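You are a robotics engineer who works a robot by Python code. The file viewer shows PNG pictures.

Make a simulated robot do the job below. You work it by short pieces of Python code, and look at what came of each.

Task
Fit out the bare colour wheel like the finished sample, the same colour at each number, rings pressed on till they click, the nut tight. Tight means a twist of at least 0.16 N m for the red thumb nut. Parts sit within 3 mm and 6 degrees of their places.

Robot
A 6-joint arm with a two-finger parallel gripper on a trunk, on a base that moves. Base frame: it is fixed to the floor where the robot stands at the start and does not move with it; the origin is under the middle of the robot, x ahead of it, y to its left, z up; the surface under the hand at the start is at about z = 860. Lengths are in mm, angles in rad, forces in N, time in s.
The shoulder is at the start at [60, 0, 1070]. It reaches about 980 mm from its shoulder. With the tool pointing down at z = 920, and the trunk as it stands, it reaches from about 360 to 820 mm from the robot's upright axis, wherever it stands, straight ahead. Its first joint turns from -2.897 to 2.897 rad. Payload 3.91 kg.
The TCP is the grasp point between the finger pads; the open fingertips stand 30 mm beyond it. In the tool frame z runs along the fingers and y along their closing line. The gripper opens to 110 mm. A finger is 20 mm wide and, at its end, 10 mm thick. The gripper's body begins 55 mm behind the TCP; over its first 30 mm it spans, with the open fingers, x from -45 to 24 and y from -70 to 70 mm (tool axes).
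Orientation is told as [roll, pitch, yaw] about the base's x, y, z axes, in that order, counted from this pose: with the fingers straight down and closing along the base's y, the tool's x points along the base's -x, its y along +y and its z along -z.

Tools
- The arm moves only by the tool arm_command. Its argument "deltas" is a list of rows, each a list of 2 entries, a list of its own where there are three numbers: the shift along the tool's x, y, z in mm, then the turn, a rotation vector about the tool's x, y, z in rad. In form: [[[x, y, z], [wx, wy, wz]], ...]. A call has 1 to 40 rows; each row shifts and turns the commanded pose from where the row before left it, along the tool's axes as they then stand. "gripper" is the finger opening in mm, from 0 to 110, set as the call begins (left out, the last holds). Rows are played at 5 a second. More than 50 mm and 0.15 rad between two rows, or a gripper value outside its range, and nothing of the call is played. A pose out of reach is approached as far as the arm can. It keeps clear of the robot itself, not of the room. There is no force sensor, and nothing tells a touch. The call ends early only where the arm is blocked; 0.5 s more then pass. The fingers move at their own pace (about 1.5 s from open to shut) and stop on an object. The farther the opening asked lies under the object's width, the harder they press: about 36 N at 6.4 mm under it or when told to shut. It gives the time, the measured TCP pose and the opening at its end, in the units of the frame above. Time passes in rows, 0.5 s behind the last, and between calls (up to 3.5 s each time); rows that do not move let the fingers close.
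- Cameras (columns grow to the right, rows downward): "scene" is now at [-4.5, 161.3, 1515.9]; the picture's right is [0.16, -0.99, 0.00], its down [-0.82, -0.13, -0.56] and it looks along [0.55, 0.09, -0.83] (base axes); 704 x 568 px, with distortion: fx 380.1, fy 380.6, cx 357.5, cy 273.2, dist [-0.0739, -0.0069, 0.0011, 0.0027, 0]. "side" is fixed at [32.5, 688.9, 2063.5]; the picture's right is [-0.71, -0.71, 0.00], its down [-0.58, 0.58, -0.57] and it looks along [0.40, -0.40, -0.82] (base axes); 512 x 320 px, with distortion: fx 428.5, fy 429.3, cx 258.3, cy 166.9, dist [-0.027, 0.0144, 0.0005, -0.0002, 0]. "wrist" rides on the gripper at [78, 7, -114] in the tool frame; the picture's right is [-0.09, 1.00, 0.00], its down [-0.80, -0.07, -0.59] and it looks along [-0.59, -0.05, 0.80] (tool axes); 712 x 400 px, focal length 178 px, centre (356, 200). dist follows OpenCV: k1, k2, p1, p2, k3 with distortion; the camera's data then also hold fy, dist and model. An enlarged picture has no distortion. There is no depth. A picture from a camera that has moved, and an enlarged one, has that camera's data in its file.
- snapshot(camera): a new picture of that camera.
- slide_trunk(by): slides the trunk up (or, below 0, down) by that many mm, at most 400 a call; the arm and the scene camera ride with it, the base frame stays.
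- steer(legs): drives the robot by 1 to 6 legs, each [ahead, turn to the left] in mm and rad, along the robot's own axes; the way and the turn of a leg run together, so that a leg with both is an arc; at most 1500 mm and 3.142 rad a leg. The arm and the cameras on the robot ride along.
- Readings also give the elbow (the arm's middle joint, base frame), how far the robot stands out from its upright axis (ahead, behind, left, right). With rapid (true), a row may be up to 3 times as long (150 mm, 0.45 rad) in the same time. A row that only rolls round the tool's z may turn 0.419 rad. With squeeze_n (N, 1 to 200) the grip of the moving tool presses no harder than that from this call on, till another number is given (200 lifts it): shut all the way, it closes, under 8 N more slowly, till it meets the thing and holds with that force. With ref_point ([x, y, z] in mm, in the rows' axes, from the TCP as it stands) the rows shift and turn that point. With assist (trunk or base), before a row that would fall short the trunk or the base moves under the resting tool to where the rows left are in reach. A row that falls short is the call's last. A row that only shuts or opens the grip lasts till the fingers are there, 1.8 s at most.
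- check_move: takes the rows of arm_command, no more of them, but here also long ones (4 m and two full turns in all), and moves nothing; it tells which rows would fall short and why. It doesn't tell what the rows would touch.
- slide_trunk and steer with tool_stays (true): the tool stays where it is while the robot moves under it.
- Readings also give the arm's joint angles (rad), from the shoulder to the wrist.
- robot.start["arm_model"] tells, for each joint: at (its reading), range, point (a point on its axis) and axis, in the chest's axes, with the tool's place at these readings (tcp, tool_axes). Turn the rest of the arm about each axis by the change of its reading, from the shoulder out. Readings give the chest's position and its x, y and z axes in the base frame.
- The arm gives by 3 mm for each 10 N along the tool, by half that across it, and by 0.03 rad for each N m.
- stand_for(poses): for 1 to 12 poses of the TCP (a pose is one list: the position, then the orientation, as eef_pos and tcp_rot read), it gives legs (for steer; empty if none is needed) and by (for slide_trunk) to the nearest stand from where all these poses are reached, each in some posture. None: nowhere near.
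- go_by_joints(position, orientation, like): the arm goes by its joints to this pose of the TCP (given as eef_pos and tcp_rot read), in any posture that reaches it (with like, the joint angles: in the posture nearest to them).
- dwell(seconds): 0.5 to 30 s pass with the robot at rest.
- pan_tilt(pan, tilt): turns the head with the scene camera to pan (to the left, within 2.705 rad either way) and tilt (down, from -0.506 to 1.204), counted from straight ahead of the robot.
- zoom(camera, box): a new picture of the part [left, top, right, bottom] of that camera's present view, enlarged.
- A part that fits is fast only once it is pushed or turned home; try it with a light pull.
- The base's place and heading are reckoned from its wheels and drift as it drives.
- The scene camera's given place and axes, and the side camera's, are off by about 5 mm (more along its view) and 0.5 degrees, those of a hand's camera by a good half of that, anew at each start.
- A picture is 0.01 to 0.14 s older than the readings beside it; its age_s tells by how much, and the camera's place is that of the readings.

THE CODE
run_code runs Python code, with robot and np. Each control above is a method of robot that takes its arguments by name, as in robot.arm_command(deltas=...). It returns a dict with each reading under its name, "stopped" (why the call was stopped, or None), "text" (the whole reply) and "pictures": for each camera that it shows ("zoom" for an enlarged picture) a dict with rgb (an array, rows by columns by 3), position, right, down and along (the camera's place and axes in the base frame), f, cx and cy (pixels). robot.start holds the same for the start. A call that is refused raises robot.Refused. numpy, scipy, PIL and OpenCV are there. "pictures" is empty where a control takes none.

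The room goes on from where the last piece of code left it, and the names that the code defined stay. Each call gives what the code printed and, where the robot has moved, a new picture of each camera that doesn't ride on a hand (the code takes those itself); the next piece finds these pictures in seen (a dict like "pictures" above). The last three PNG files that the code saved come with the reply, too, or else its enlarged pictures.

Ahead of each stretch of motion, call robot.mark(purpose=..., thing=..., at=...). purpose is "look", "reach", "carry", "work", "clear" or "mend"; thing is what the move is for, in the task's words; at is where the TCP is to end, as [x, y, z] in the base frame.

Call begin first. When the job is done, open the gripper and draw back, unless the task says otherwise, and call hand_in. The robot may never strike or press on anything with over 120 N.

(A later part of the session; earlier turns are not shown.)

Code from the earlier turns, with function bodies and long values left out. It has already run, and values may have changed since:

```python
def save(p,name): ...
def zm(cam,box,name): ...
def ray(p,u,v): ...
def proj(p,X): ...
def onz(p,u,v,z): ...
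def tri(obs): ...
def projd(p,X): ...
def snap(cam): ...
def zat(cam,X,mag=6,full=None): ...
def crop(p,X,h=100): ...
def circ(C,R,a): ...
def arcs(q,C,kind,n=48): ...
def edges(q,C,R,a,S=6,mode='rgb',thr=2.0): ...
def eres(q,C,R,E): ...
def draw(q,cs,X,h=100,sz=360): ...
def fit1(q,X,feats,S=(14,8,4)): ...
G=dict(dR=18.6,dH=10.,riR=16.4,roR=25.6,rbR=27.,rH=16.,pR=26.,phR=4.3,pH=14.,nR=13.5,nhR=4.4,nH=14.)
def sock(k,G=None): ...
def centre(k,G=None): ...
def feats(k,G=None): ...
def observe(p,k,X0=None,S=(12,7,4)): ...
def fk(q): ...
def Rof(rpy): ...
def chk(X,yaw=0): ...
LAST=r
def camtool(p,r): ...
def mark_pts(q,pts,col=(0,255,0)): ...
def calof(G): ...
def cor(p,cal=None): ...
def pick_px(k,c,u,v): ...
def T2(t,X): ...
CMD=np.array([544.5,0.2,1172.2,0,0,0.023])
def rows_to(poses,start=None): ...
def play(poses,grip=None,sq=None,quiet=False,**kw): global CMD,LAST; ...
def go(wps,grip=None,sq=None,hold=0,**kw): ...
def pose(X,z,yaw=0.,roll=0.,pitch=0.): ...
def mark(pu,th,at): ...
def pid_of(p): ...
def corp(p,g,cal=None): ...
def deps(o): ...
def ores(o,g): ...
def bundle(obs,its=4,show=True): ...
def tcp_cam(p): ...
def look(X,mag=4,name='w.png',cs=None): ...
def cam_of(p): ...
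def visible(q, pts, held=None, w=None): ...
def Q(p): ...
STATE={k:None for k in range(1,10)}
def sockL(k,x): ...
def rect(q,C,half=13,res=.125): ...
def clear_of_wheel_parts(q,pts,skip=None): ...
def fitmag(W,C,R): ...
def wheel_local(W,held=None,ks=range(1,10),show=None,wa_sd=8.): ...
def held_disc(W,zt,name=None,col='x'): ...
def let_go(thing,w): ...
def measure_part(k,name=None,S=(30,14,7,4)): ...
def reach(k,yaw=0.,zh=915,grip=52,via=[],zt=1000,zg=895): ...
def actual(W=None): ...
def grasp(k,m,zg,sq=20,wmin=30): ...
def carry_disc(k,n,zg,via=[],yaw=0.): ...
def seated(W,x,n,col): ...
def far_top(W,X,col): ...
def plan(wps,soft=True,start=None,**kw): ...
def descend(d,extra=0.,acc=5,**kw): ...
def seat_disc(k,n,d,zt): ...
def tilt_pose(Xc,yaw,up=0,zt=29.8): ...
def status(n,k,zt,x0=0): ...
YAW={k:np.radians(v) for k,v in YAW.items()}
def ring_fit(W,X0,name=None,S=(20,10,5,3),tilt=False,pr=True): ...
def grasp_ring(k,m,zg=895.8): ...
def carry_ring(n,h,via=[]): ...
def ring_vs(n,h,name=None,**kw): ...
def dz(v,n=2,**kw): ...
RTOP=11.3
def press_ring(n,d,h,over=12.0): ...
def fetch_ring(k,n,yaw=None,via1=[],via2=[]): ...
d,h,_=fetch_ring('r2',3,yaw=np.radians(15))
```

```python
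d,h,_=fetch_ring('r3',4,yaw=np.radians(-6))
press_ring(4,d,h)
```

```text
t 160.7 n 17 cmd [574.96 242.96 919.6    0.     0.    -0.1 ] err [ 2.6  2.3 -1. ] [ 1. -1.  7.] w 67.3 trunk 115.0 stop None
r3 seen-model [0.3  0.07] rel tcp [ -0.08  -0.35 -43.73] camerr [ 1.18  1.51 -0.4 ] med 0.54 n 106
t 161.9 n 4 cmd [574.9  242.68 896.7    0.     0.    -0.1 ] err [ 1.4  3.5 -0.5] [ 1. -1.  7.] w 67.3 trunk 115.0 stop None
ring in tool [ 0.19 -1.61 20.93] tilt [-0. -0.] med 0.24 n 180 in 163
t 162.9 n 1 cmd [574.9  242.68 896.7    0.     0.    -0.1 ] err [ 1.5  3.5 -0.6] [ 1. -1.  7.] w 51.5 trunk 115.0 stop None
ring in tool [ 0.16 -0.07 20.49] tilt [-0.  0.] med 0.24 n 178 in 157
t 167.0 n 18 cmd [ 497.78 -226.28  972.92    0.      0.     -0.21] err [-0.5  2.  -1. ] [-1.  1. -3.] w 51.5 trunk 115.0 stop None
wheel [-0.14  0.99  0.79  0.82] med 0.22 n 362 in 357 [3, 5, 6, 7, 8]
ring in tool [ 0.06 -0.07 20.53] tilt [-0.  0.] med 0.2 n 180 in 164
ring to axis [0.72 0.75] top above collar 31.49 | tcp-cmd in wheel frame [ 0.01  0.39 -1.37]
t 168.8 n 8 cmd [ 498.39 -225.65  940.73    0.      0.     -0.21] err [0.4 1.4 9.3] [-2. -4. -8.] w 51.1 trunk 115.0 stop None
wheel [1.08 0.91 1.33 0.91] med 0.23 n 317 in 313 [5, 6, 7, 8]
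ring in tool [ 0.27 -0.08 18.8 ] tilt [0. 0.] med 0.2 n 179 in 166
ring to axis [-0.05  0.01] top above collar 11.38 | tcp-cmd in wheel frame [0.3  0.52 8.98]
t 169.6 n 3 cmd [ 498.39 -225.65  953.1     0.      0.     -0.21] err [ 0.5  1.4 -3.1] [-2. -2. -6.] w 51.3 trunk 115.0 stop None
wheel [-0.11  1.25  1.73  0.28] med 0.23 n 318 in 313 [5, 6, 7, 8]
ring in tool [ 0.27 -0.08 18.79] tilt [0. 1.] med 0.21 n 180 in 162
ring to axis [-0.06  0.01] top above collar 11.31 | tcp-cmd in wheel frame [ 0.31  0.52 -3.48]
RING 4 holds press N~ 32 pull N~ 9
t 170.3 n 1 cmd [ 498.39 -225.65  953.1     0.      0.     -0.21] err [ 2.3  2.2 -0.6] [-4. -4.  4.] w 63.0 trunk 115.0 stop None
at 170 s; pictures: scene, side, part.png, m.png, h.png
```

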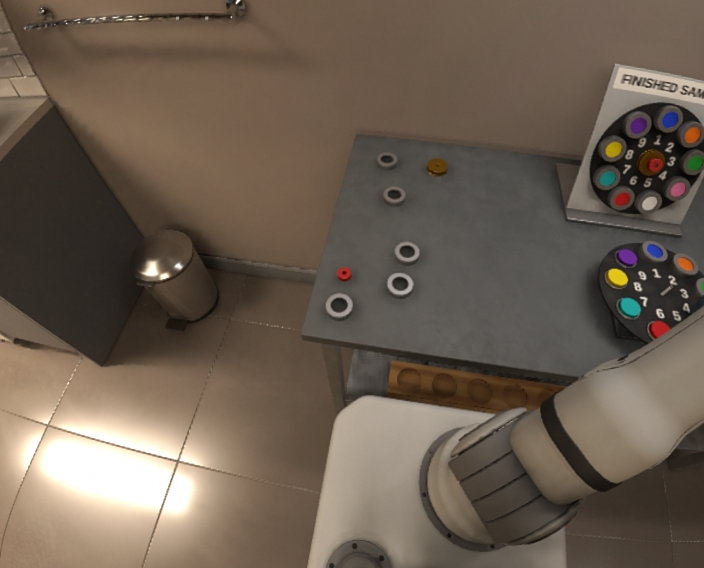

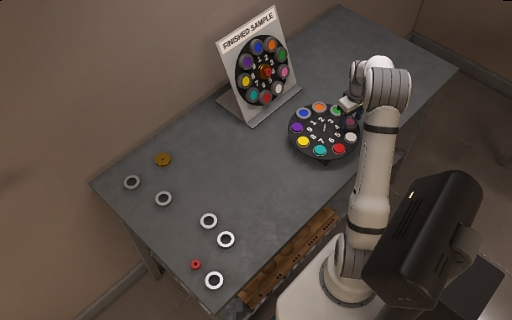

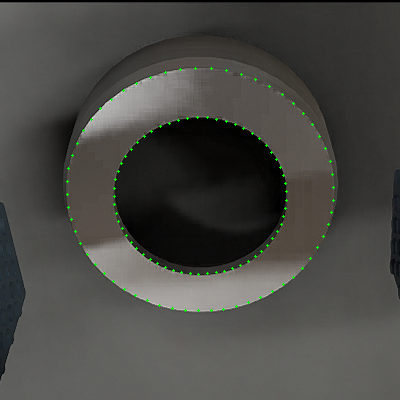

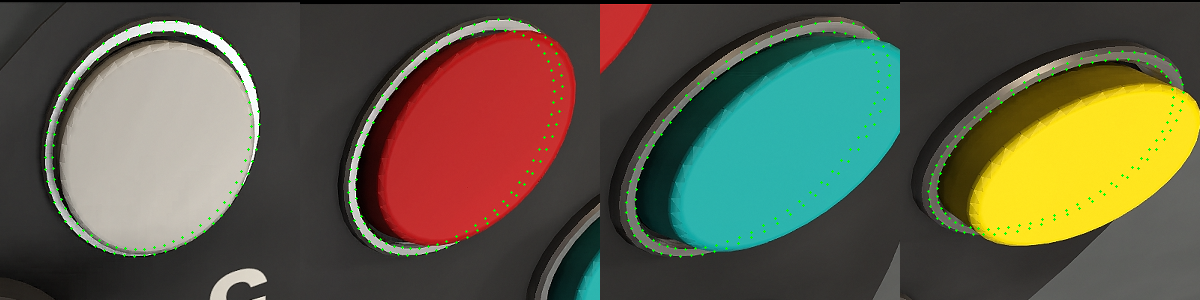

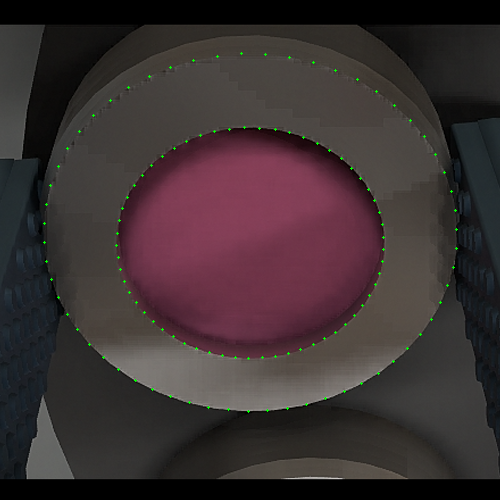

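```python
d,h,_=fetch_ring('r4',5,yaw=np.radians(-25))
press_ring(5,d,h)
```

```text
t 174.7 n 20 cmd [585.24 356.62 919.6    0.     0.    -0.44] err [-0.9  2.2 -3.4] [-4. -1.  5.] w 67.2 trunk 115.0 stop None
r4 seen-model [1.05 0.71] rel tcp [  2.2   -1.73 -42.47] camerr [-0.35  3.54 -1.65] med 0.73 n 107
t 175.7 n 4 cmd [587.   355.23 896.7    0.     0.    -0.44] err [ 0.4  3.8 -1.9] [-2. -2.  5.] w 67.2 trunk 115.0 stop None
ring in tool [ 0.69 -1.13 19.82] tilt [ 0. -0.] med 0.23 n 177 in 162
t 176.8 n 1 cmd [587.   355.23 896.7    0.     0.    -0.44] err [ 0.   3.7 -2.1] [-2. -2.  5.] w 52.7 trunk 115.0 stop None
ring in tool [ 0.09 -0.07 19.52] tilt [-0. -0.] med 0.24 n 181 in 163
t 181.0 n 19 cmd [ 455.7  -177.51  971.94    0.      0.     -0.91] err [ 1.   1.9 -2.1] [-1. -1.  6.] w 52.7 trunk 115.0 stop None
wheel [-0.61  0.86  0.71  0.43] med 0.24 n 356 in 348 [4, 6, 7, 8, 9]
ring in tool [-0.07 -0.07 19.74] tilt [-0.  0.] med 0.21 n 177 in 165
ring to axis [1.25 0.77] top above collar 30.5 | tcp-cmd in wheel frame [-0.54  0.47 -2.18]
t 182.9 n 8 cmd [ 456.76 -176.86  940.74    0.      0.     -0.91] err [1.1 0.1 8.4] [-5. -9.  7.] w 52.6 trunk 115.0 stop None
wheel [0.15 0.85 0.73 0.02] med 0.22 n 309 in 299 [6, 7, 8, 9]
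ring in tool [ 0.1  -0.08 17.74] tilt [-2.  1.] med 0.2 n 176 in 156
ring to axis [-0.04  0.04] top above collar 11.3 | tcp-cmd in wheel frame [-0.23  0.54  7.82]
t 183.8 n 3 cmd [ 456.76 -176.86  951.96    0.      0.     -0.91] err [ 1.2 -0.  -3. ] [-3. -4.  8.] w 52.4 trunk 115.0 stop None
wheel [-0.39  1.46  1.47  1.68] med 0.24 n 308 in 301 [6, 7, 8, 9]
ring in tool [ 0.1  -0.1  17.68] tilt [ 0. -1.] med 0.24 n 177 in 158
ring to axis [-0.08  0.03] top above collar 11.05 | tcp-cmd in wheel frame [-0.17  0.51 -3.7 ]
RING 5 holds press N~ 28 pull N~ 10
t 184.6 n 1 cmd [ 456.76 -176.86  951.96    0.      0.     -0.91] err [ 2.7  2.7 -1.1] [-3. -4. -0.] w 63.5 trunk 115.0 stop None
at 185 s; pictures: scene, side, part.png, m.png, h.png
```

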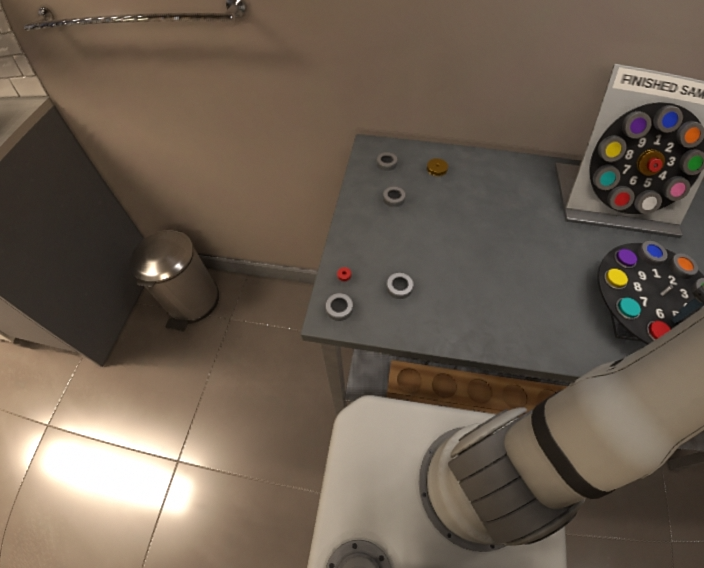

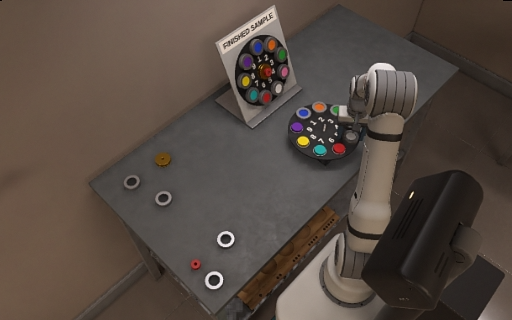

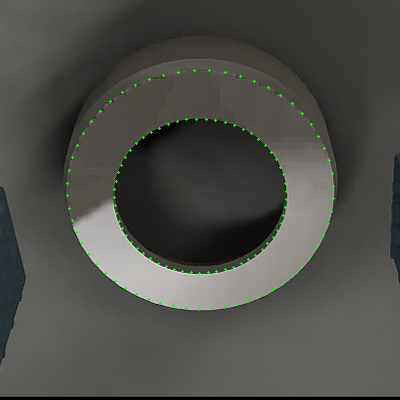

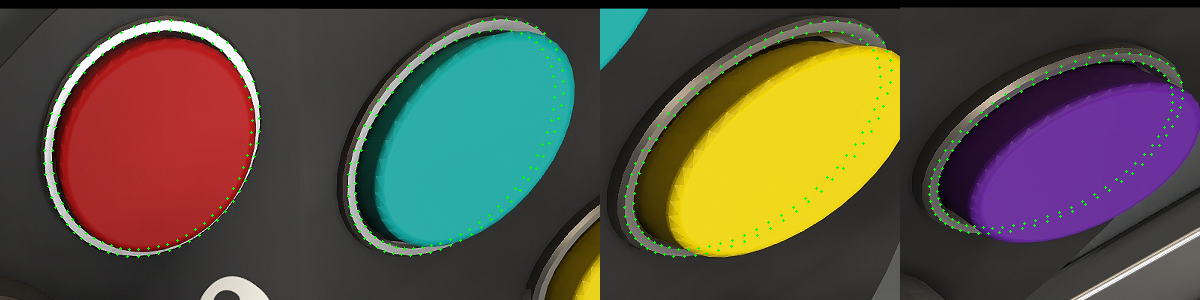

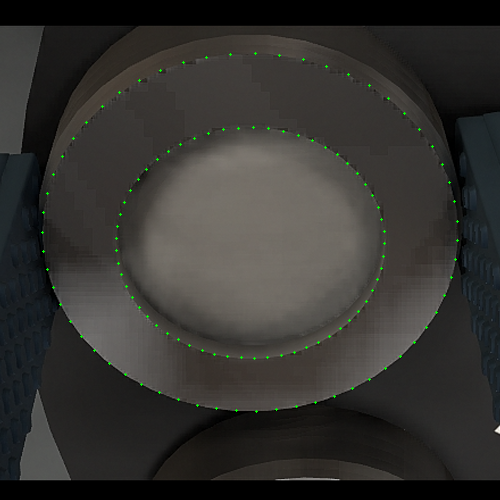

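```python
d,h,_=fetch_ring('r5',6,yaw=np.radians(0))
```

```text
t 188.8 n 19 cmd [502.11 361.77 919.6    0.     0.     0.  ] err [-1.7  3.3 -0.9] [-1.  1. -3.] w 67.3 trunk 115.0 stop None
r5 seen-model [ 1.35 -0.37] rel tcp [  3.1   -1.27 -43.16] camerr [-0.95  2.   -0.97] med 0.19 n 105
t 190.1 n 4 cmd [504.59 360.75 896.7    0.     0.     0.  ] err [ 0.1  1.8 -1.3] [-1.  1. -3.] w 67.3 trunk 115.0 stop None
ring in tool [ 1.39 -0.03 20.4 ] tilt [-0.  0.] med 0.25 n 180 in 164
t 191.2 n 1 cmd [504.59 360.75 896.7    0.     0.     0.  ] err [ 0.2  2.1 -0.9] [0. 1. 2.] w 52.6 trunk 115.0 stop None
ring in tool [ 1.41 -0.07 20.39] tilt [-0.  0.] med 0.24 n 177 in 163
t 195.1 n 18 cmd [ 455.57 -111.89  972.82    0.      0.      0.94] err [ 1.5  2.1 -2.7] [ 3.  0. -1.] w 52.6 trunk 115.0 stop None
wheel [ 1.9   1.68  2.19 -0.52] med 0.24 n 471 in 464 [2, 3, 4, 5, 6, 7]
ring in tool [ 1.29 -0.05 20.33] tilt [-0.  0.] med 0.24 n 182 in 177
ring to axis [ 0.33 -0.39] top above collar 30.8 | tcp-cmd in wheel frame [ 0.47  1.36 -2.16]
at 195 s; pictures: scene, side, part.png, m.png, h.png
```

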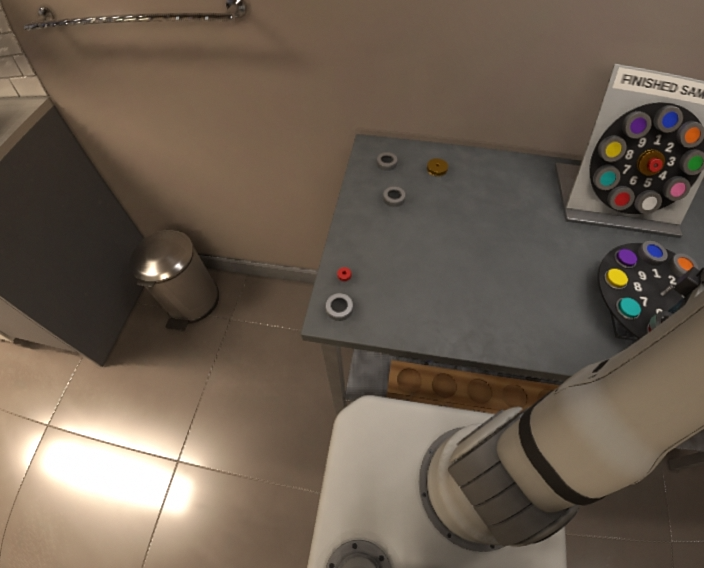

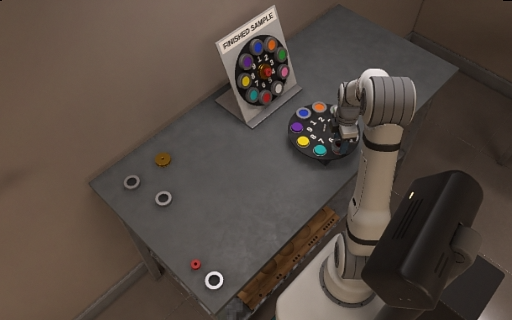

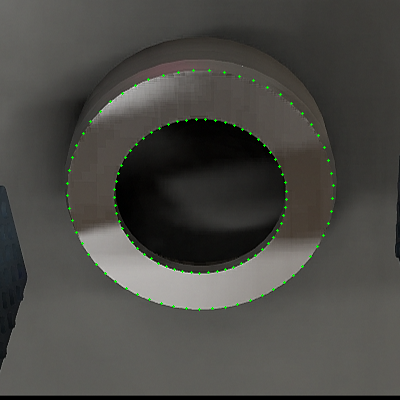

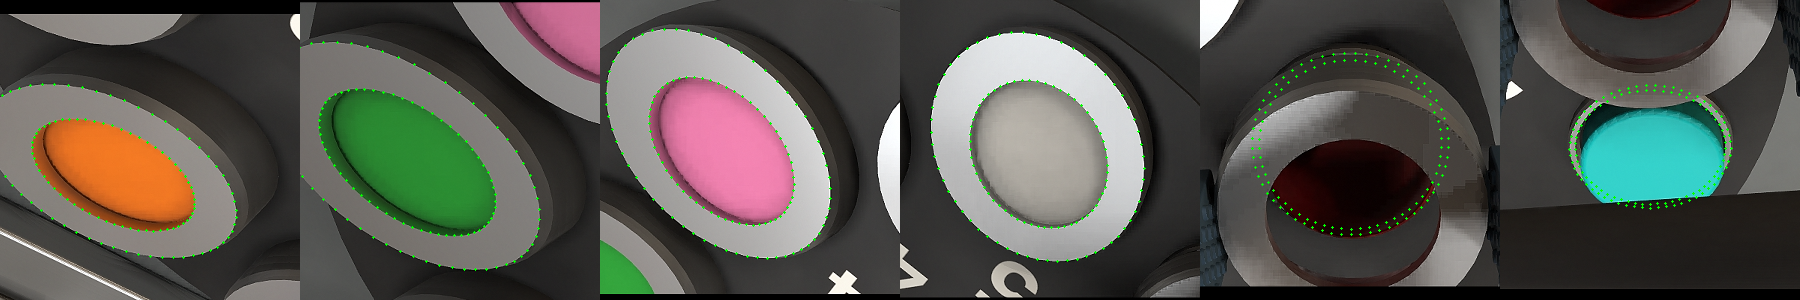

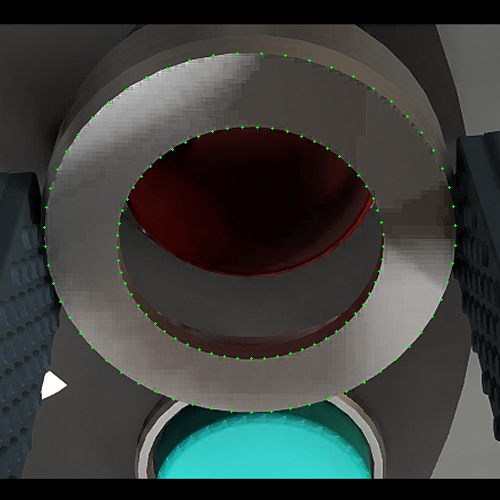

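```python
press_ring(6,d,h,12.5)
d,h,e=fetch_ring('r6',7,yaw=np.radians(25))
press_ring(7,d,h,10.7-e[2])
```

```text
t 197.3 n 8 cmd [ 455.85 -112.23  940.82    0.      0.      0.94] err [1.2 3.2 8.2] [-3.  5.  3.] w 52.6 trunk 115.0 stop None
wheel [0.77 2.07 2.53 1.04] med 0.24 n 454 in 431 [2, 3, 4, 5, 7]
ring in tool [ 1.27 -0.09 17.14] tilt [2. 0.] med 0.21 n 179 in 170
ring to axis [-0.08 -0.04] top above collar 11.12 | tcp-cmd in wheel frame [0.45 1.45 6.96]
t 198.0 n 3 cmd [ 455.85 -112.23  951.18    0.      0.      0.94] err [ 1.2  3.2 -2.2] [-5.  4.  3.] w 52.6 trunk 115.0 stop None
wheel [ 0.82  1.94  2.47 -0.3 ] med 0.24 n 453 in 450 [2, 3, 4, 5, 7]
ring in tool [ 1.28 -0.09 17.11] tilt [0. 1.] med 0.21 n 181 in 173
ring to axis [-0.04 -0.04] top above collar 11.29 | tcp-cmd in wheel frame [ 0.42  1.46 -3.26]
RING 6 holds press N~ 26 pull N~ 9
t 198.9 n 1 cmd [ 455.85 -112.23  951.18    0.      0.      0.94] err [ 1.9  2.8 -0.8] [ 3. -3.  5.] w 62.6 trunk 115.0 stop None
t 203.3 n 20 cmd [432.39 472.33 919.6    0.     0.     0.44] err [-1.4  2.7 -2.7] [-1.  4. -1.] w 66.8 trunk 115.0 stop None
r6 seen-model [ 1.9  -0.28] rel tcp [  2.61  -1.28 -41.63] camerr [ 0.09  2.1  -2.49] med 0.19 n 105
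t 204.5 n 4 cmd [434.48 471.31 896.7    0.     0.     0.44] err [-0.6  1.2 -2.1] [-1.  4. -1.] w 66.8 trunk 115.0 stop None
ring in tool [ 0.09  0.43 19.67] tilt [-0.  0.] med 0.19 n 179 in 172
t 205.6 n 1 cmd [434.48 471.31 896.7    0.     0.     0.44] err [-0.6  1.3 -1.9] [2. 6. 2.] w 52.2 trunk 115.0 stop None
ring in tool [ 0.05 -0.05 19.7 ] tilt [-0. -0.] med 0.09 n 181 in 174
t 209.8 n 19 cmd [495.62 -63.15 972.12   0.     0.     0.24] err [ 1.7  3.1 -1.7] [-2.  1.  9.] w 52.1 trunk 115.0 stop None
wheel [ 1.12  0.57  0.36 -0.83] med 0.25 n 459 in 456 [3, 4, 5, 6, 8]
ring in tool [ 0.03 -0.04 19.47] tilt [ 0. -0.] med 0.26 n 182 in 166
ring to axis [-0.39 -0.73] top above collar 31.36 | tcp-cmd in wheel frame [ 1.17  1.84 -1.77]
t 211.7 n 8 cmd [495.29 -63.77 939.6    0.     0.     0.24] err [1.5 2.9 6.1] [-5. -4. 14.] w 52.5 trunk 115.0 stop None
wheel [1.2  0.69 0.39 1.43] med 0.25 n 420 in 418 [3, 4, 5, 6]
ring in tool [-0.38 -0.08 15.02] tilt [1. 1.] med 0.18 n 180 in 164
ring to axis [-0.03 -0.09] top above collar 11.48 | tcp-cmd in wheel frame [0.67 1.79 6.42]
t 212.6 n 3 cmd [495.29 -63.77 949.42   0.     0.     0.24] err [ 1.6  2.9 -3.7] [-5.  0.  9.] w 51.9 trunk 115.0 stop None
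wheel [1.53 0.52 1.95 0.86] med 0.25 n 418 in 416 [3, 4, 5, 6]
ring in tool [-0.34 -0.07 14.88] tilt [-2.  0.] med 0.18 n 180 in 162
ring to axis [-0.04 -0.09] top above collar 11.38 | tcp-cmd in wheel frame [ 0.8   1.77 -3.64]
RING 7 holds press N~ 24 pull N~ 10
t 213.1 n 1 cmd [495.29 -63.77 949.42   0.     0.     0.24] err [ 0.7  2.4 -2.2] [-1.  0. -0.] w 62.9 trunk 115.0 stop None
at 213 s; pictures: scene, side, part.png, m.png, h.png
```

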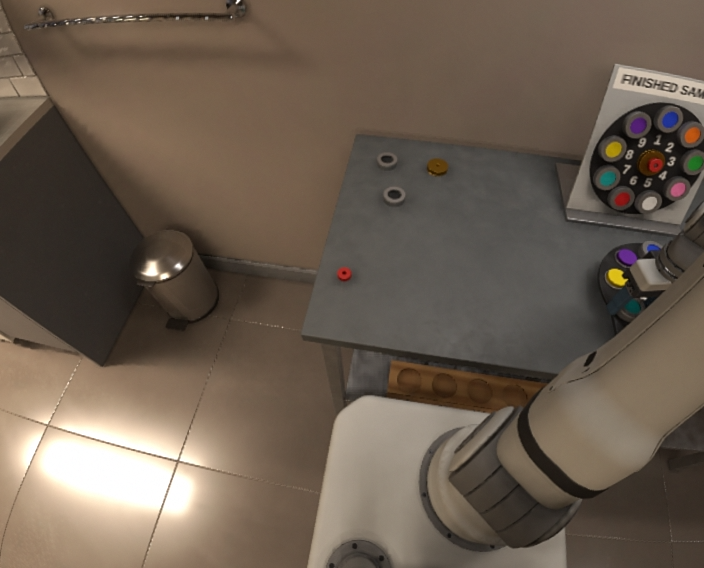

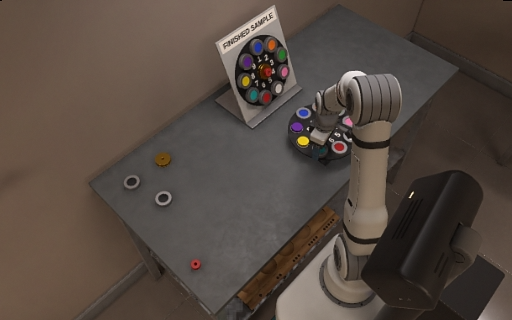

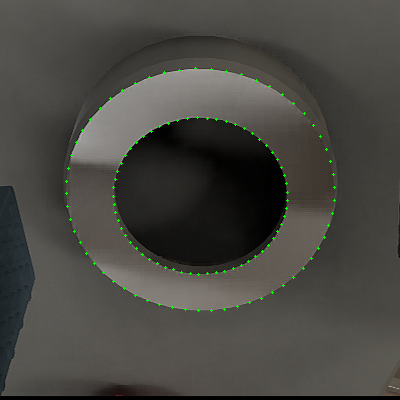

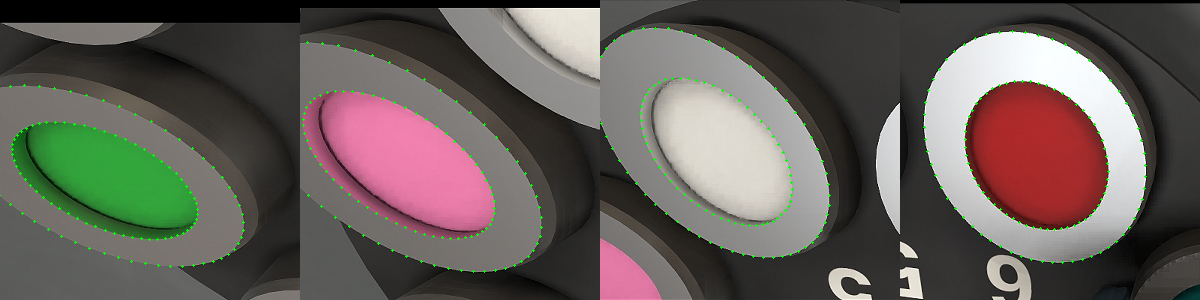

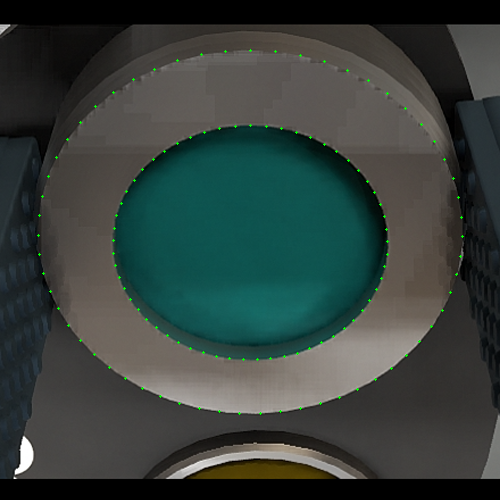

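```python
W=snap('wrist');x=wheel_local(W,held=(28.5,14,34),ks=[3,4,5,6]);tc=tcp_cam(W)
print('tcp-cmd',tc[:3]-(sockL(7,x)-centre(7))-CMD[:3])
Xr,_=ring_fit(W,sockL(7,x)+[0,0,RTOP],tilt=True);print(Xr-sockL(7,x))
X=centre('r8');print(X,robot.check_move(deltas=rows_to(plan([pose(CMD,1000),pose(X,975),pose(X,893)])))['text'])
X=centre('pulley');print(X,robot.check_move(deltas=rows_to(plan([pose(CMD,1000),pose(X,975),pose(X,893)])))['text'])
```

```text
wheel [0.33 1.24 1.52 1.41] med 0.24 n 418 in 415 [3, 4, 5, 6]
tcp-cmd [ 0.88  1.73 -1.51]
ring in tool [-0.24 -0.05 17.04] tilt [1. 0.] med 0.21 n 182 in 177
[ 0.05  0.03 11.35]
[874.29 440.57 875.48] every row is in reach
[876.18 310.2  873.25] every row is in reach
at 213 s; pictures: scene, side, 842_zoom.png, 843_zoom.png, 844_zoom.png
```

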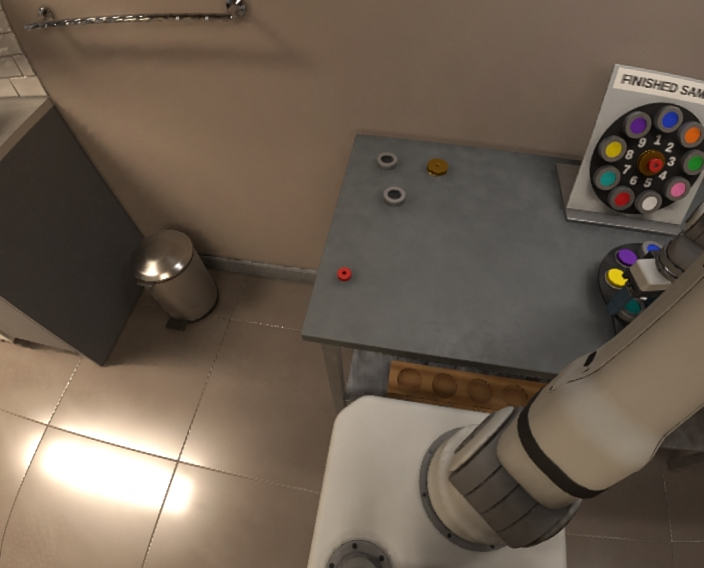

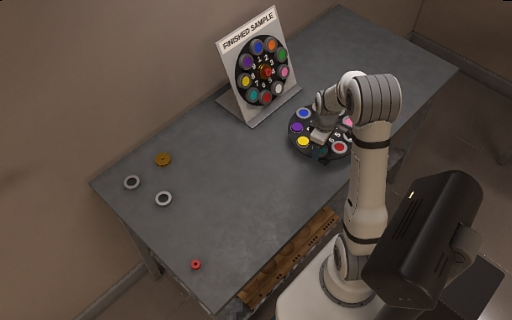

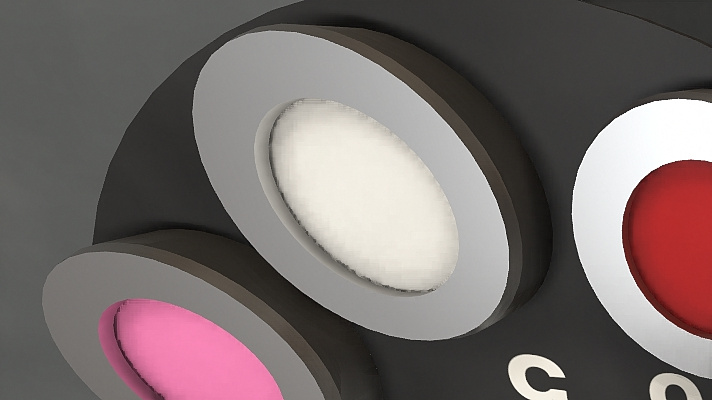

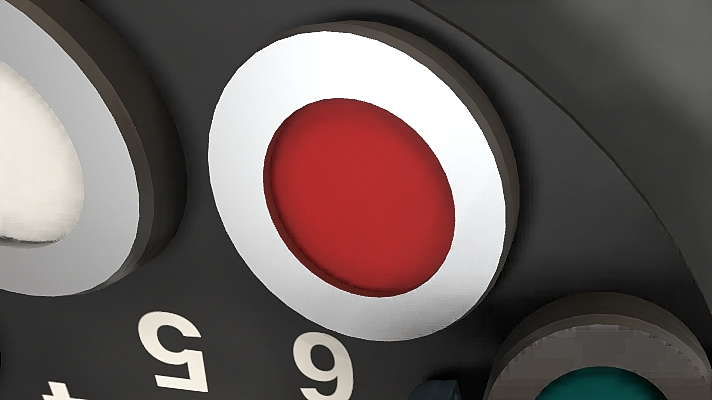

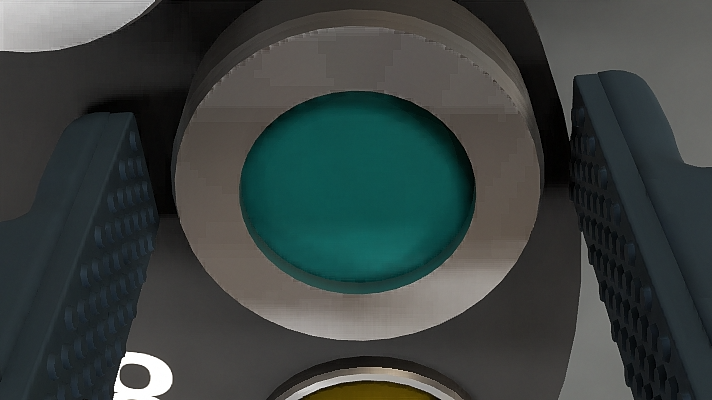

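```python
OFF=np.array([0.6,1.3,-1.0,0,0,0])
d,h,e=fetch_ring('r7',8,yaw=np.radians(7))
press_ring(8,d,h,9.8-e[2])
```

```text
t 217.3 n 19 cmd [749.81 404.71 920.     0.     0.     0.12] err [-0.6  2.6 -3.2] [5. 3. 7.] w 66.9 trunk 115.0 stop None
r7 seen-model [1.29 0.29] rel tcp [  1.41  -0.89 -41.34] camerr [ 0.47  2.48 -3.18] med 0.23 n 107
t 218.5 n 4 cmd [750.94 403.99 896.7    0.     0.     0.12] err [ 0.3  3.3 -2. ] [5. 3. 7.] w 66.9 trunk 115.0 stop None
ring in tool [-0.34 -1.19 19.03] tilt [0. 0.] med 0.24 n 182 in 182
t 219.9 n 1 cmd [750.94 403.99 896.7    0.     0.     0.12] err [ 0.4  2.9 -2.2] [5. 3. 7.] w 51.2 trunk 115.0 stop None
ring in tool [-0.24 -0.03 18.69] tilt [-0.  0.] med 0.25 n 177 in 169
t 223.9 n 18 cmd [558.84 -51.41 971.51   0.     0.     0.  ] err [ 2.   1.  -0.2] [-1.  3.  7.] w 51.2 trunk 115.0 stop None
wheel [-0.05  0.81  1.22 -1.73] med 0.25 n 553 in 551 [2, 3, 4, 5, 6, 7]
ring in tool [-0.27 -0.05 18.67] tilt [-0. -0.] med 0.22 n 175 in 162
ring to axis [-0.86  0.64] top above collar 31.76 | tcp-cmd in wheel frame [ 1.49  0.7  -1.56]
t 225.6 n 8 cmd [558.11 -50.87 939.69   0.     0.     0.  ] err [0.5 2.2 9.2] [-8. -7.  3.] w 51.2 trunk 115.0 stop None
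wheel [0.85 1.09 0.06 1.36] med 0.26 n 493 in 487 [2, 3, 4, 5, 6, 7]
ring in tool [-0.22 -0.11 18.44] tilt [ 3. -2.] med 0.17 n 175 in 168
ring to axis [-0.01  0.03] top above collar 11.03 | tcp-cmd in wheel frame [1.25 0.94 9.3 ]
t 226.5 n 3 cmd [558.11 -50.87 952.39   0.     0.     0.  ] err [ 0.6  2.2 -3.6] [-10.  -5.   3.] w 51.1 trunk 115.0 stop None
wheel [ 0.89  1.03 -0.09  1.85] med 0.24 n 493 in 493 [2, 3, 4, 5, 6, 7]
ring in tool [-0.22 -0.12 18.38] tilt [ 1. -0.] med 0.23 n 175 in 163
ring to axis [-0.1   0.01] top above collar 11.22 | tcp-cmd in wheel frame [ 1.37  1.   -3.27]
RING 8 holds press N~ 33 pull N~ 9
t 227.3 n 1 cmd [558.11 -50.87 952.39   0.     0.     0.  ] err [ 0.6  3.3 -1.1] [ 0. -2.  4.] w 63.0 trunk 115.0 stop None
at 227 s; pictures: scene, side, part.png, m.png, h.png
```

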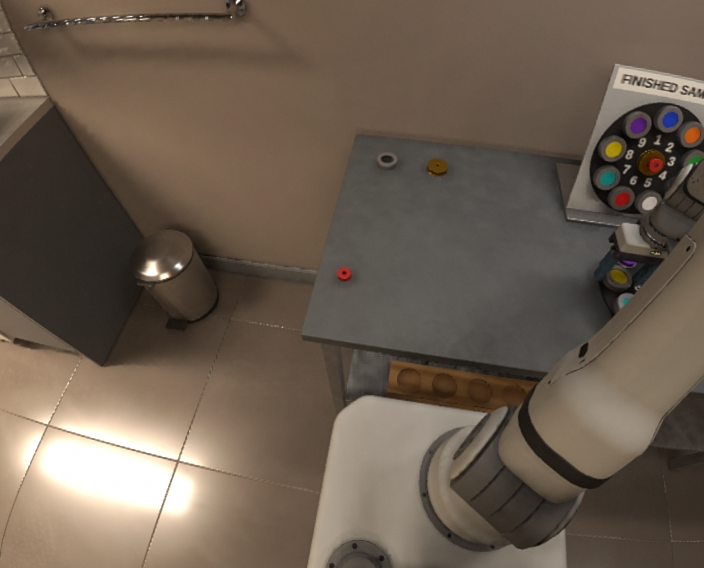

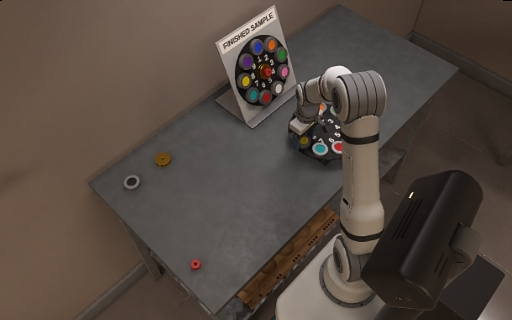

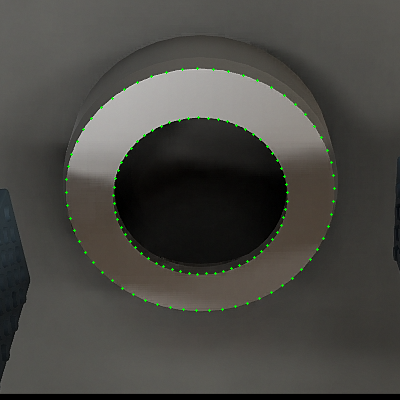

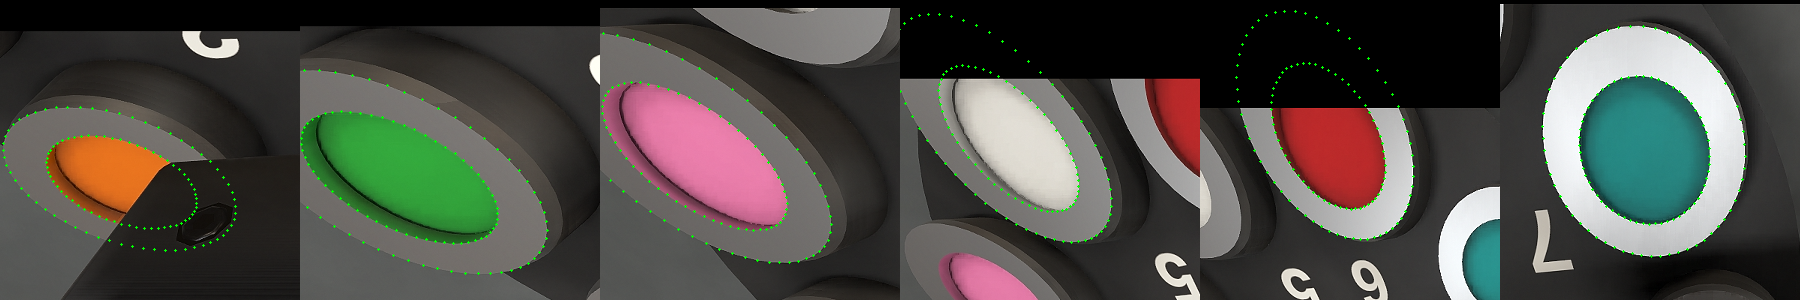

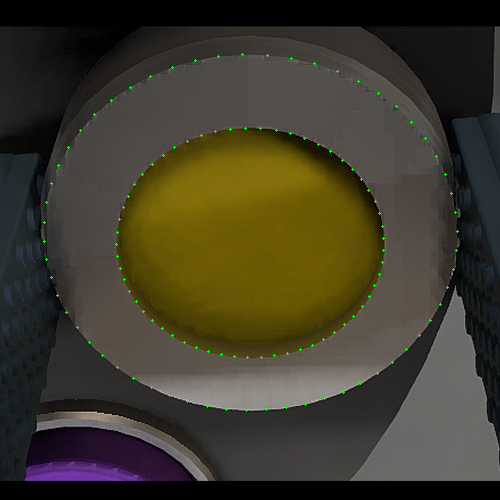

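```python
m=reach('r8',yaw=np.radians(-15),zh=920,grip=67,zg=897)
W=snap('wrist');PP=zat('wrist',centre('pulley')-[0,0,6],6,W);save(PP,'pul.png')
h=grasp_ring('r8',m,896.8)
d,h,e=carry_ring(9,h)
press_ring(9,d,h,9.8-e[2])
save(PP,'pul.png')
```

```text
t 231.6 n 20 cmd [873.69 439.27 921.     0.     0.    -0.26] err [-0.2  3.7 -2.7] [-1.  0.  6.] w 67.1 trunk 115.0 stop None
r8 seen-model [ 0.33 -0.75] rel tcp [  0.94  -2.71 -43.69] camerr [-0.    3.26 -1.84] med 0.18 n 106
t 232.9 n 4 cmd [874.44 437.1  897.7    0.     0.    -0.26] err [-0.6  4.5 -3.2] [-1.  0.  6.] w 67.1 trunk 115.0 stop None
ring in tool [-0.55  0.1  19.81] tilt [-0.  0.] med 0.24 n 179 in 169
t 234.0 n 1 cmd [874.44 437.1  897.7    0.     0.    -0.26] err [-0.7  4.5 -3.2] [-1.  0.  6.] w 51.7 trunk 115.0 stop None
ring in tool [-0.06 -0.07 19.8 ] tilt [-0.  0.] med 0.23 n 182 in 173
t 238.4 n 20 cmd [615.25 -82.87 972.63   0.     0.    -0.59] err [ 2.5  2.3 -2.2] [1. 5. 4.] w 51.7 trunk 115.0 stop None
wheel [-0.54  2.17  1.32 -0.91] med 0.25 n 552 in 551 [2, 3, 4, 5, 6, 7, 8]
ring in tool [-0.23 -0.06 20.12] tilt [-0.  0.] med 0.26 n 180 in 171
ring to axis [-1.93  0.07] top above collar 29.72 | tcp-cmd in wheel frame [ 2.49  1.27 -3.26]
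t 240.3 n 8 cmd [613.61 -82.81 941.15   0.     0.    -0.59] err [3.3 4.5 6.8] [ 1. -4. 12.] w 51.3 trunk 115.0 stop None
wheel [-0.41  0.34  1.71  0.3 ] med 0.25 n 491 in 490 [3, 4, 5, 6, 7, 8]
ring in tool [-0.06 -0.02 17.23] tilt [0. 1.] med 0.21 n 181 in 169
ring to axis [-0.04 -0.01] top above collar 11.49 | tcp-cmd in wheel frame [2.17 1.21 7.1 ]
t 241.0 n 3 cmd [613.61 -82.81 951.64   0.     0.    -0.59] err [ 3.3  4.5 -3.7] [ 4. -5.  6.] w 51.3 trunk 115.0 stop None
wheel [0.36 1.04 1.24 1.34] med 0.25 n 491 in 490 [3, 4, 5, 6, 7, 8]
ring in tool [-0.07 -0.03 17.15] tilt [-1.  1.] med 0.19 n 180 in 165
ring to axis [-0.09  0.04] top above collar 11.33 | tcp-cmd in wheel frame [ 2.25  1.16 -3.64]
RING 9 holds press N~ 26 pull N~ 10
t 241.8 n 1 cmd [613.61 -82.81 951.64   0.     0.    -0.59] err [ 0.6  3.7 -2.8] [-4.  4.  6.] w 63.2 trunk 115.0 stop None
at 242 s; pictures: scene, side, m.png, h.png, pul.png
```

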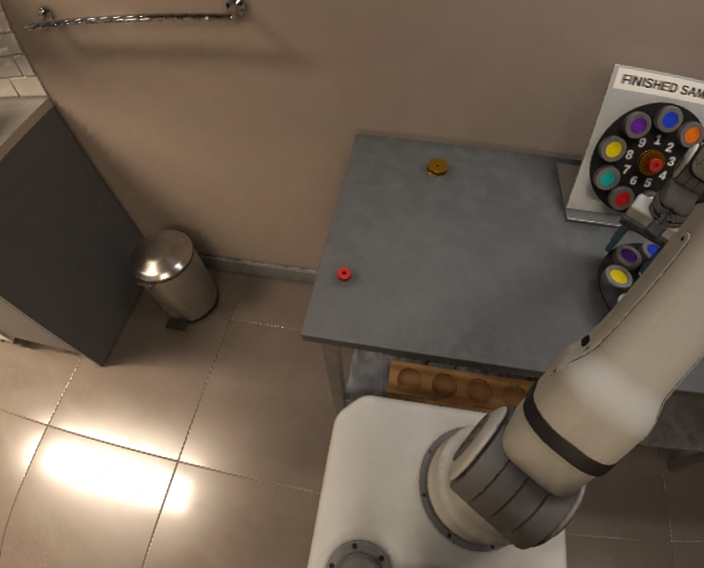

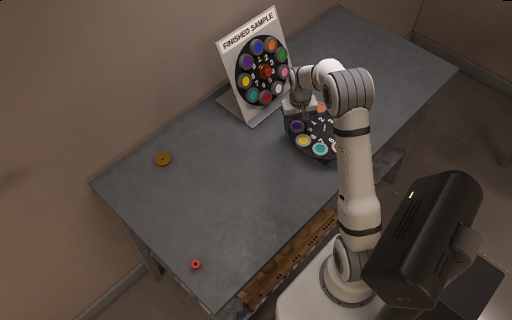

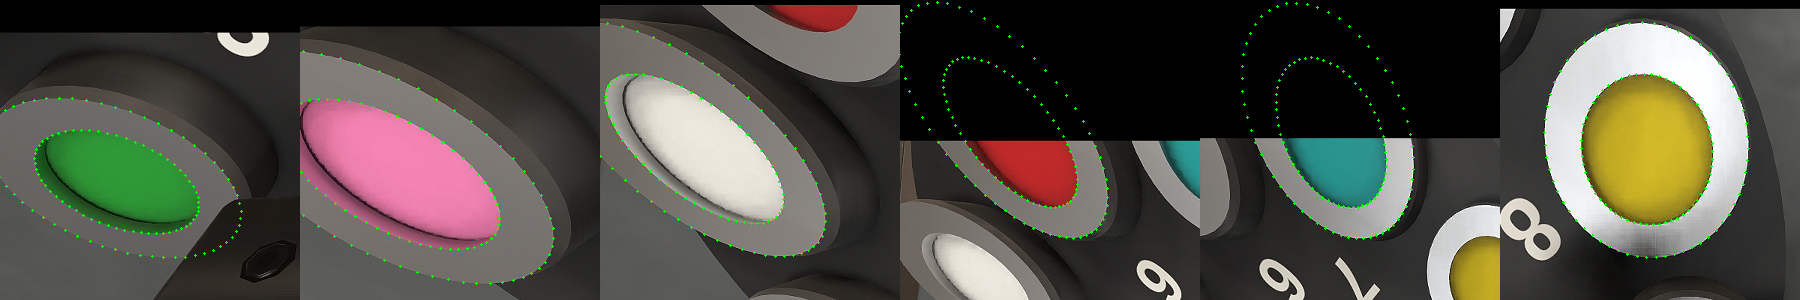

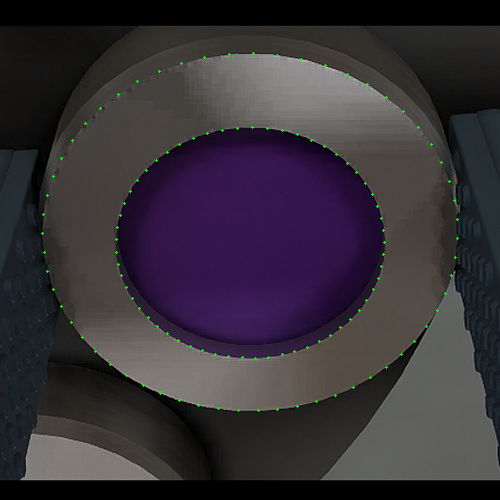

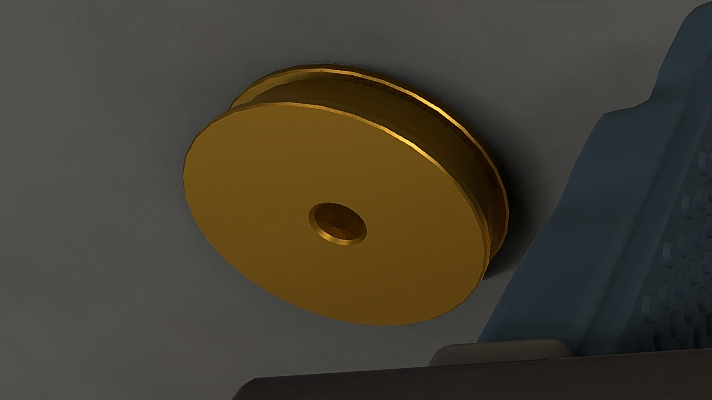

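```python
W=snap('wrist');x=wheel_local(W,held=(28.5,14,34),ks=[3,4,5,6,7,8]);tc=tcp_cam(W)
print('tcp-cmd',tc[:3]-(sockL(9,x)-centre(9))-CMD[:3])
Xr,_=ring_fit(W,sockL(9,x)+[0,0,RTOP],'h.png',tilt=True);print(Xr-sockL(9,x))
print(LAST['text'])
```

```text
wheel [ 0.6   0.97  0.96 -0.5 ] med 0.25 n 497 in 496 [3, 4, 5, 6, 7, 8]
tcp-cmd [ 1.43  2.09 -2.62]
ring in tool [-1.28 -0.26 18.1 ] tilt [ 1. -0.] med 0.19 n 181 in 166
[ 0.04 -0.02 11.4 ]
time: 241.8
eef_pos: [614.2, -79.1, 948.8]
tcp_rot: [-0.004, 0.004, -0.587]
gripper_width: 63.2
joint angles: [0.592, 0.576, 0.0, 1.765, -0.003, 0.805, 0.021]
elbow: [369.3, 81.3, 1385.9]
joints allow a turn about the tool's z of: [2.967, -2.967]
trunk travel left (down, up): [-495.0, 115.0]
robot x, y, heading: [100.4, 213.7, 0.022]
stands out: [569.0, 260.0, 263.0, 362.0]
chest position: [100.6, 211.2, 1070.4]
chest axes: [[0.9998, 0.0219, -0.0001], [-0.0219, 0.9998, 0.0], [0.0001, 0.0, 1.0]]
head pan, tilt: [0.155, 0.981]
at 242 s; pictures: h.png
```

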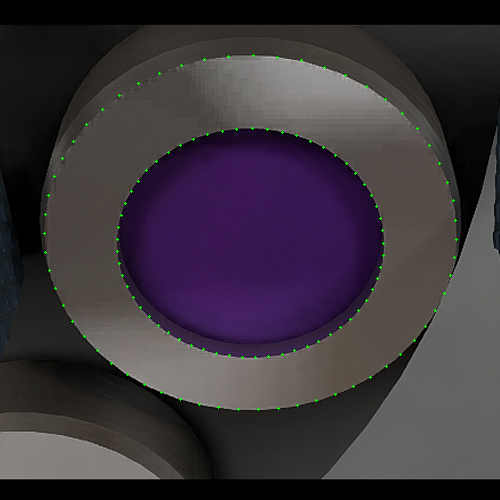

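```python
mark('work','ring at number 9 (light pull)',CMD)
play([CMD.copy()],grip=0,sq=200)
dz(2.8,1)
d3,h3,e3=ring_vs(9,np.array([-1.2,0,18.1]),'h.png',tilt=True) if STATE.update({9:'disc'}) is None else None
STATE[9]='ring'
```

```text
t 242.9 n 1 cmd [613.61 -82.81 951.64   0.     0.    -0.59] err [ 0.7  3.4 -3. ] [-5.  3.  7.] w 51.1 trunk 115.0 stop None
t 243.5 n 1 cmd [613.61 -82.81 954.44   0.     0.    -0.59] err [ 2.4  2.9 -1.7] [-4.  4.  3.] w 51.1 trunk 115.0 stop None
wheel [-1.21  0.76  1.42  1.5 ] med 0.24 n 502 in 500 [3, 4, 5, 6, 7, 8]
ring in tool [-1.14 -0.07 18.03] tilt [-1. -1.] med 0.16 n 177 in 168
ring to axis [-0.05 -0.07] top above collar 14.12 | tcp-cmd in wheel frame [ 1.48  1.95 -2.76]
at 243 s; pictures: scene, side, m.png, h.png
```

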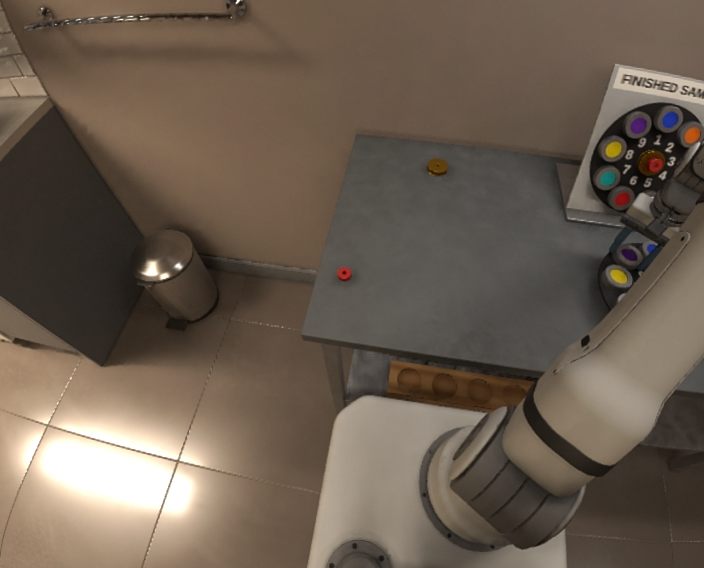

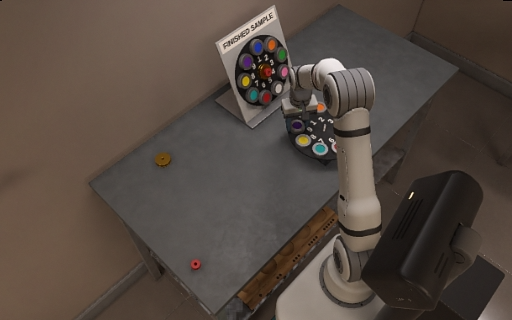

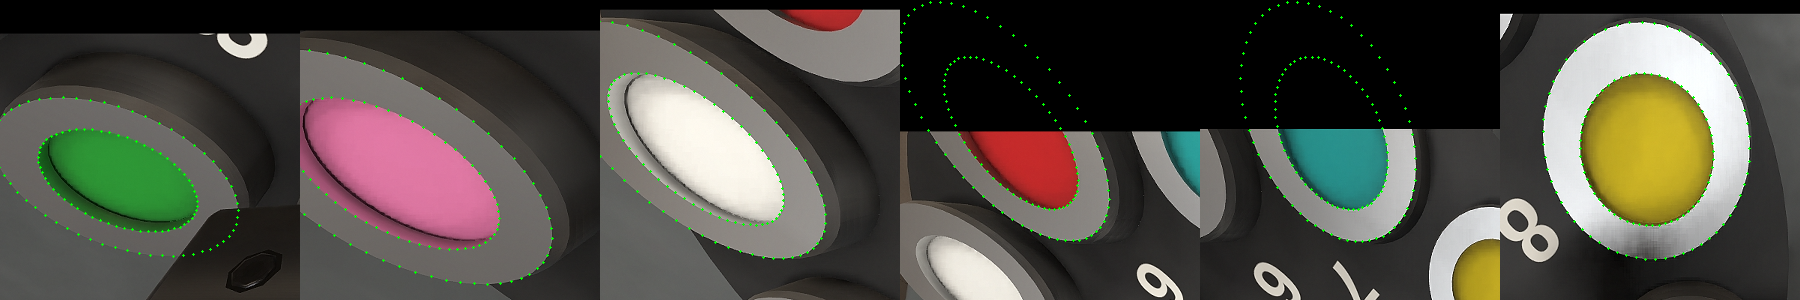

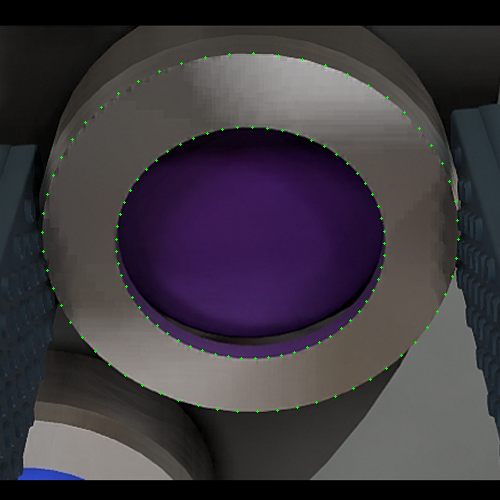

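```python
mark('mend','ring at number 9 (lift clear, press home again)',CMD+[0,0,-3,0,0,0])
STATE[9]='disc'
go([CMD+[0,0,14,0,0,0]],acc=6,soft=False)
d,h,e=ring_vs(9,h3,'h.png',tilt=True)
def press_only(n,d,h,over):
    zh=CMD[2]+d[2]+RTOP
    t=CMD.copy();t[:2]+=d[:2]*.85;z0=CMD[2];ps=[]
    for f_,z in((.6,z0-3),(1,z0-8),(1,zh+4),(1,zh+.5),(1,zh-3),(1,zh-6),(1,zh-9),(1,zh-over)):
        p_=CMD+(t-CMD)*f_;p_[2]=z;ps.append(p_)
    play(ps);return ring_vs(n,h,'h.png',tilt=True)
efree=e[2]
d2,h2,e2=press_only(9,d,h,11.5);print('press N~',(e2[2]-efree)/.3)
```

```text
t 244.5 n 4 cmd [613.61 -82.81 968.44   0.     0.    -0.59] err [ 1.3  4.  -2.8] [-4.  4.  3.] w 51.1 trunk 115.0 stop None
wheel [ 0.55 -0.17  1.51 -0.16] med 0.25 n 554 in 551 [2, 3, 4, 5, 6, 7, 8]
ring in tool [-1.13 -0.07 18.03] tilt [-1.  1.] med 0.2 n 176 in 169
ring to axis [-0.33 -0.11] top above collar 27.98 | tcp-cmd in wheel frame [ 1.77  1.96 -2.91]
t 246.2 n 8 cmd [613.32 -82.9  940.26   0.     0.    -0.59] err [2.6 3.4 9.1] [-3.  0.  6.] w 51.1 trunk 115.0 stop None
wheel [-1.8   0.57  0.74 -0.24] med 0.25 n 494 in 493 [3, 4, 5, 6, 7, 8]
ring in tool [-1.16 -0.08 18.02] tilt [2. 0.] med 0.19 n 175 in 167
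ring to axis [-0.08  0.03] top above collar 11.44 | tcp-cmd in wheel frame [1.7  1.97 8.72]
press N~ 38.76504997932974
at 246 s; pictures: scene, side, m.png, h.png
```

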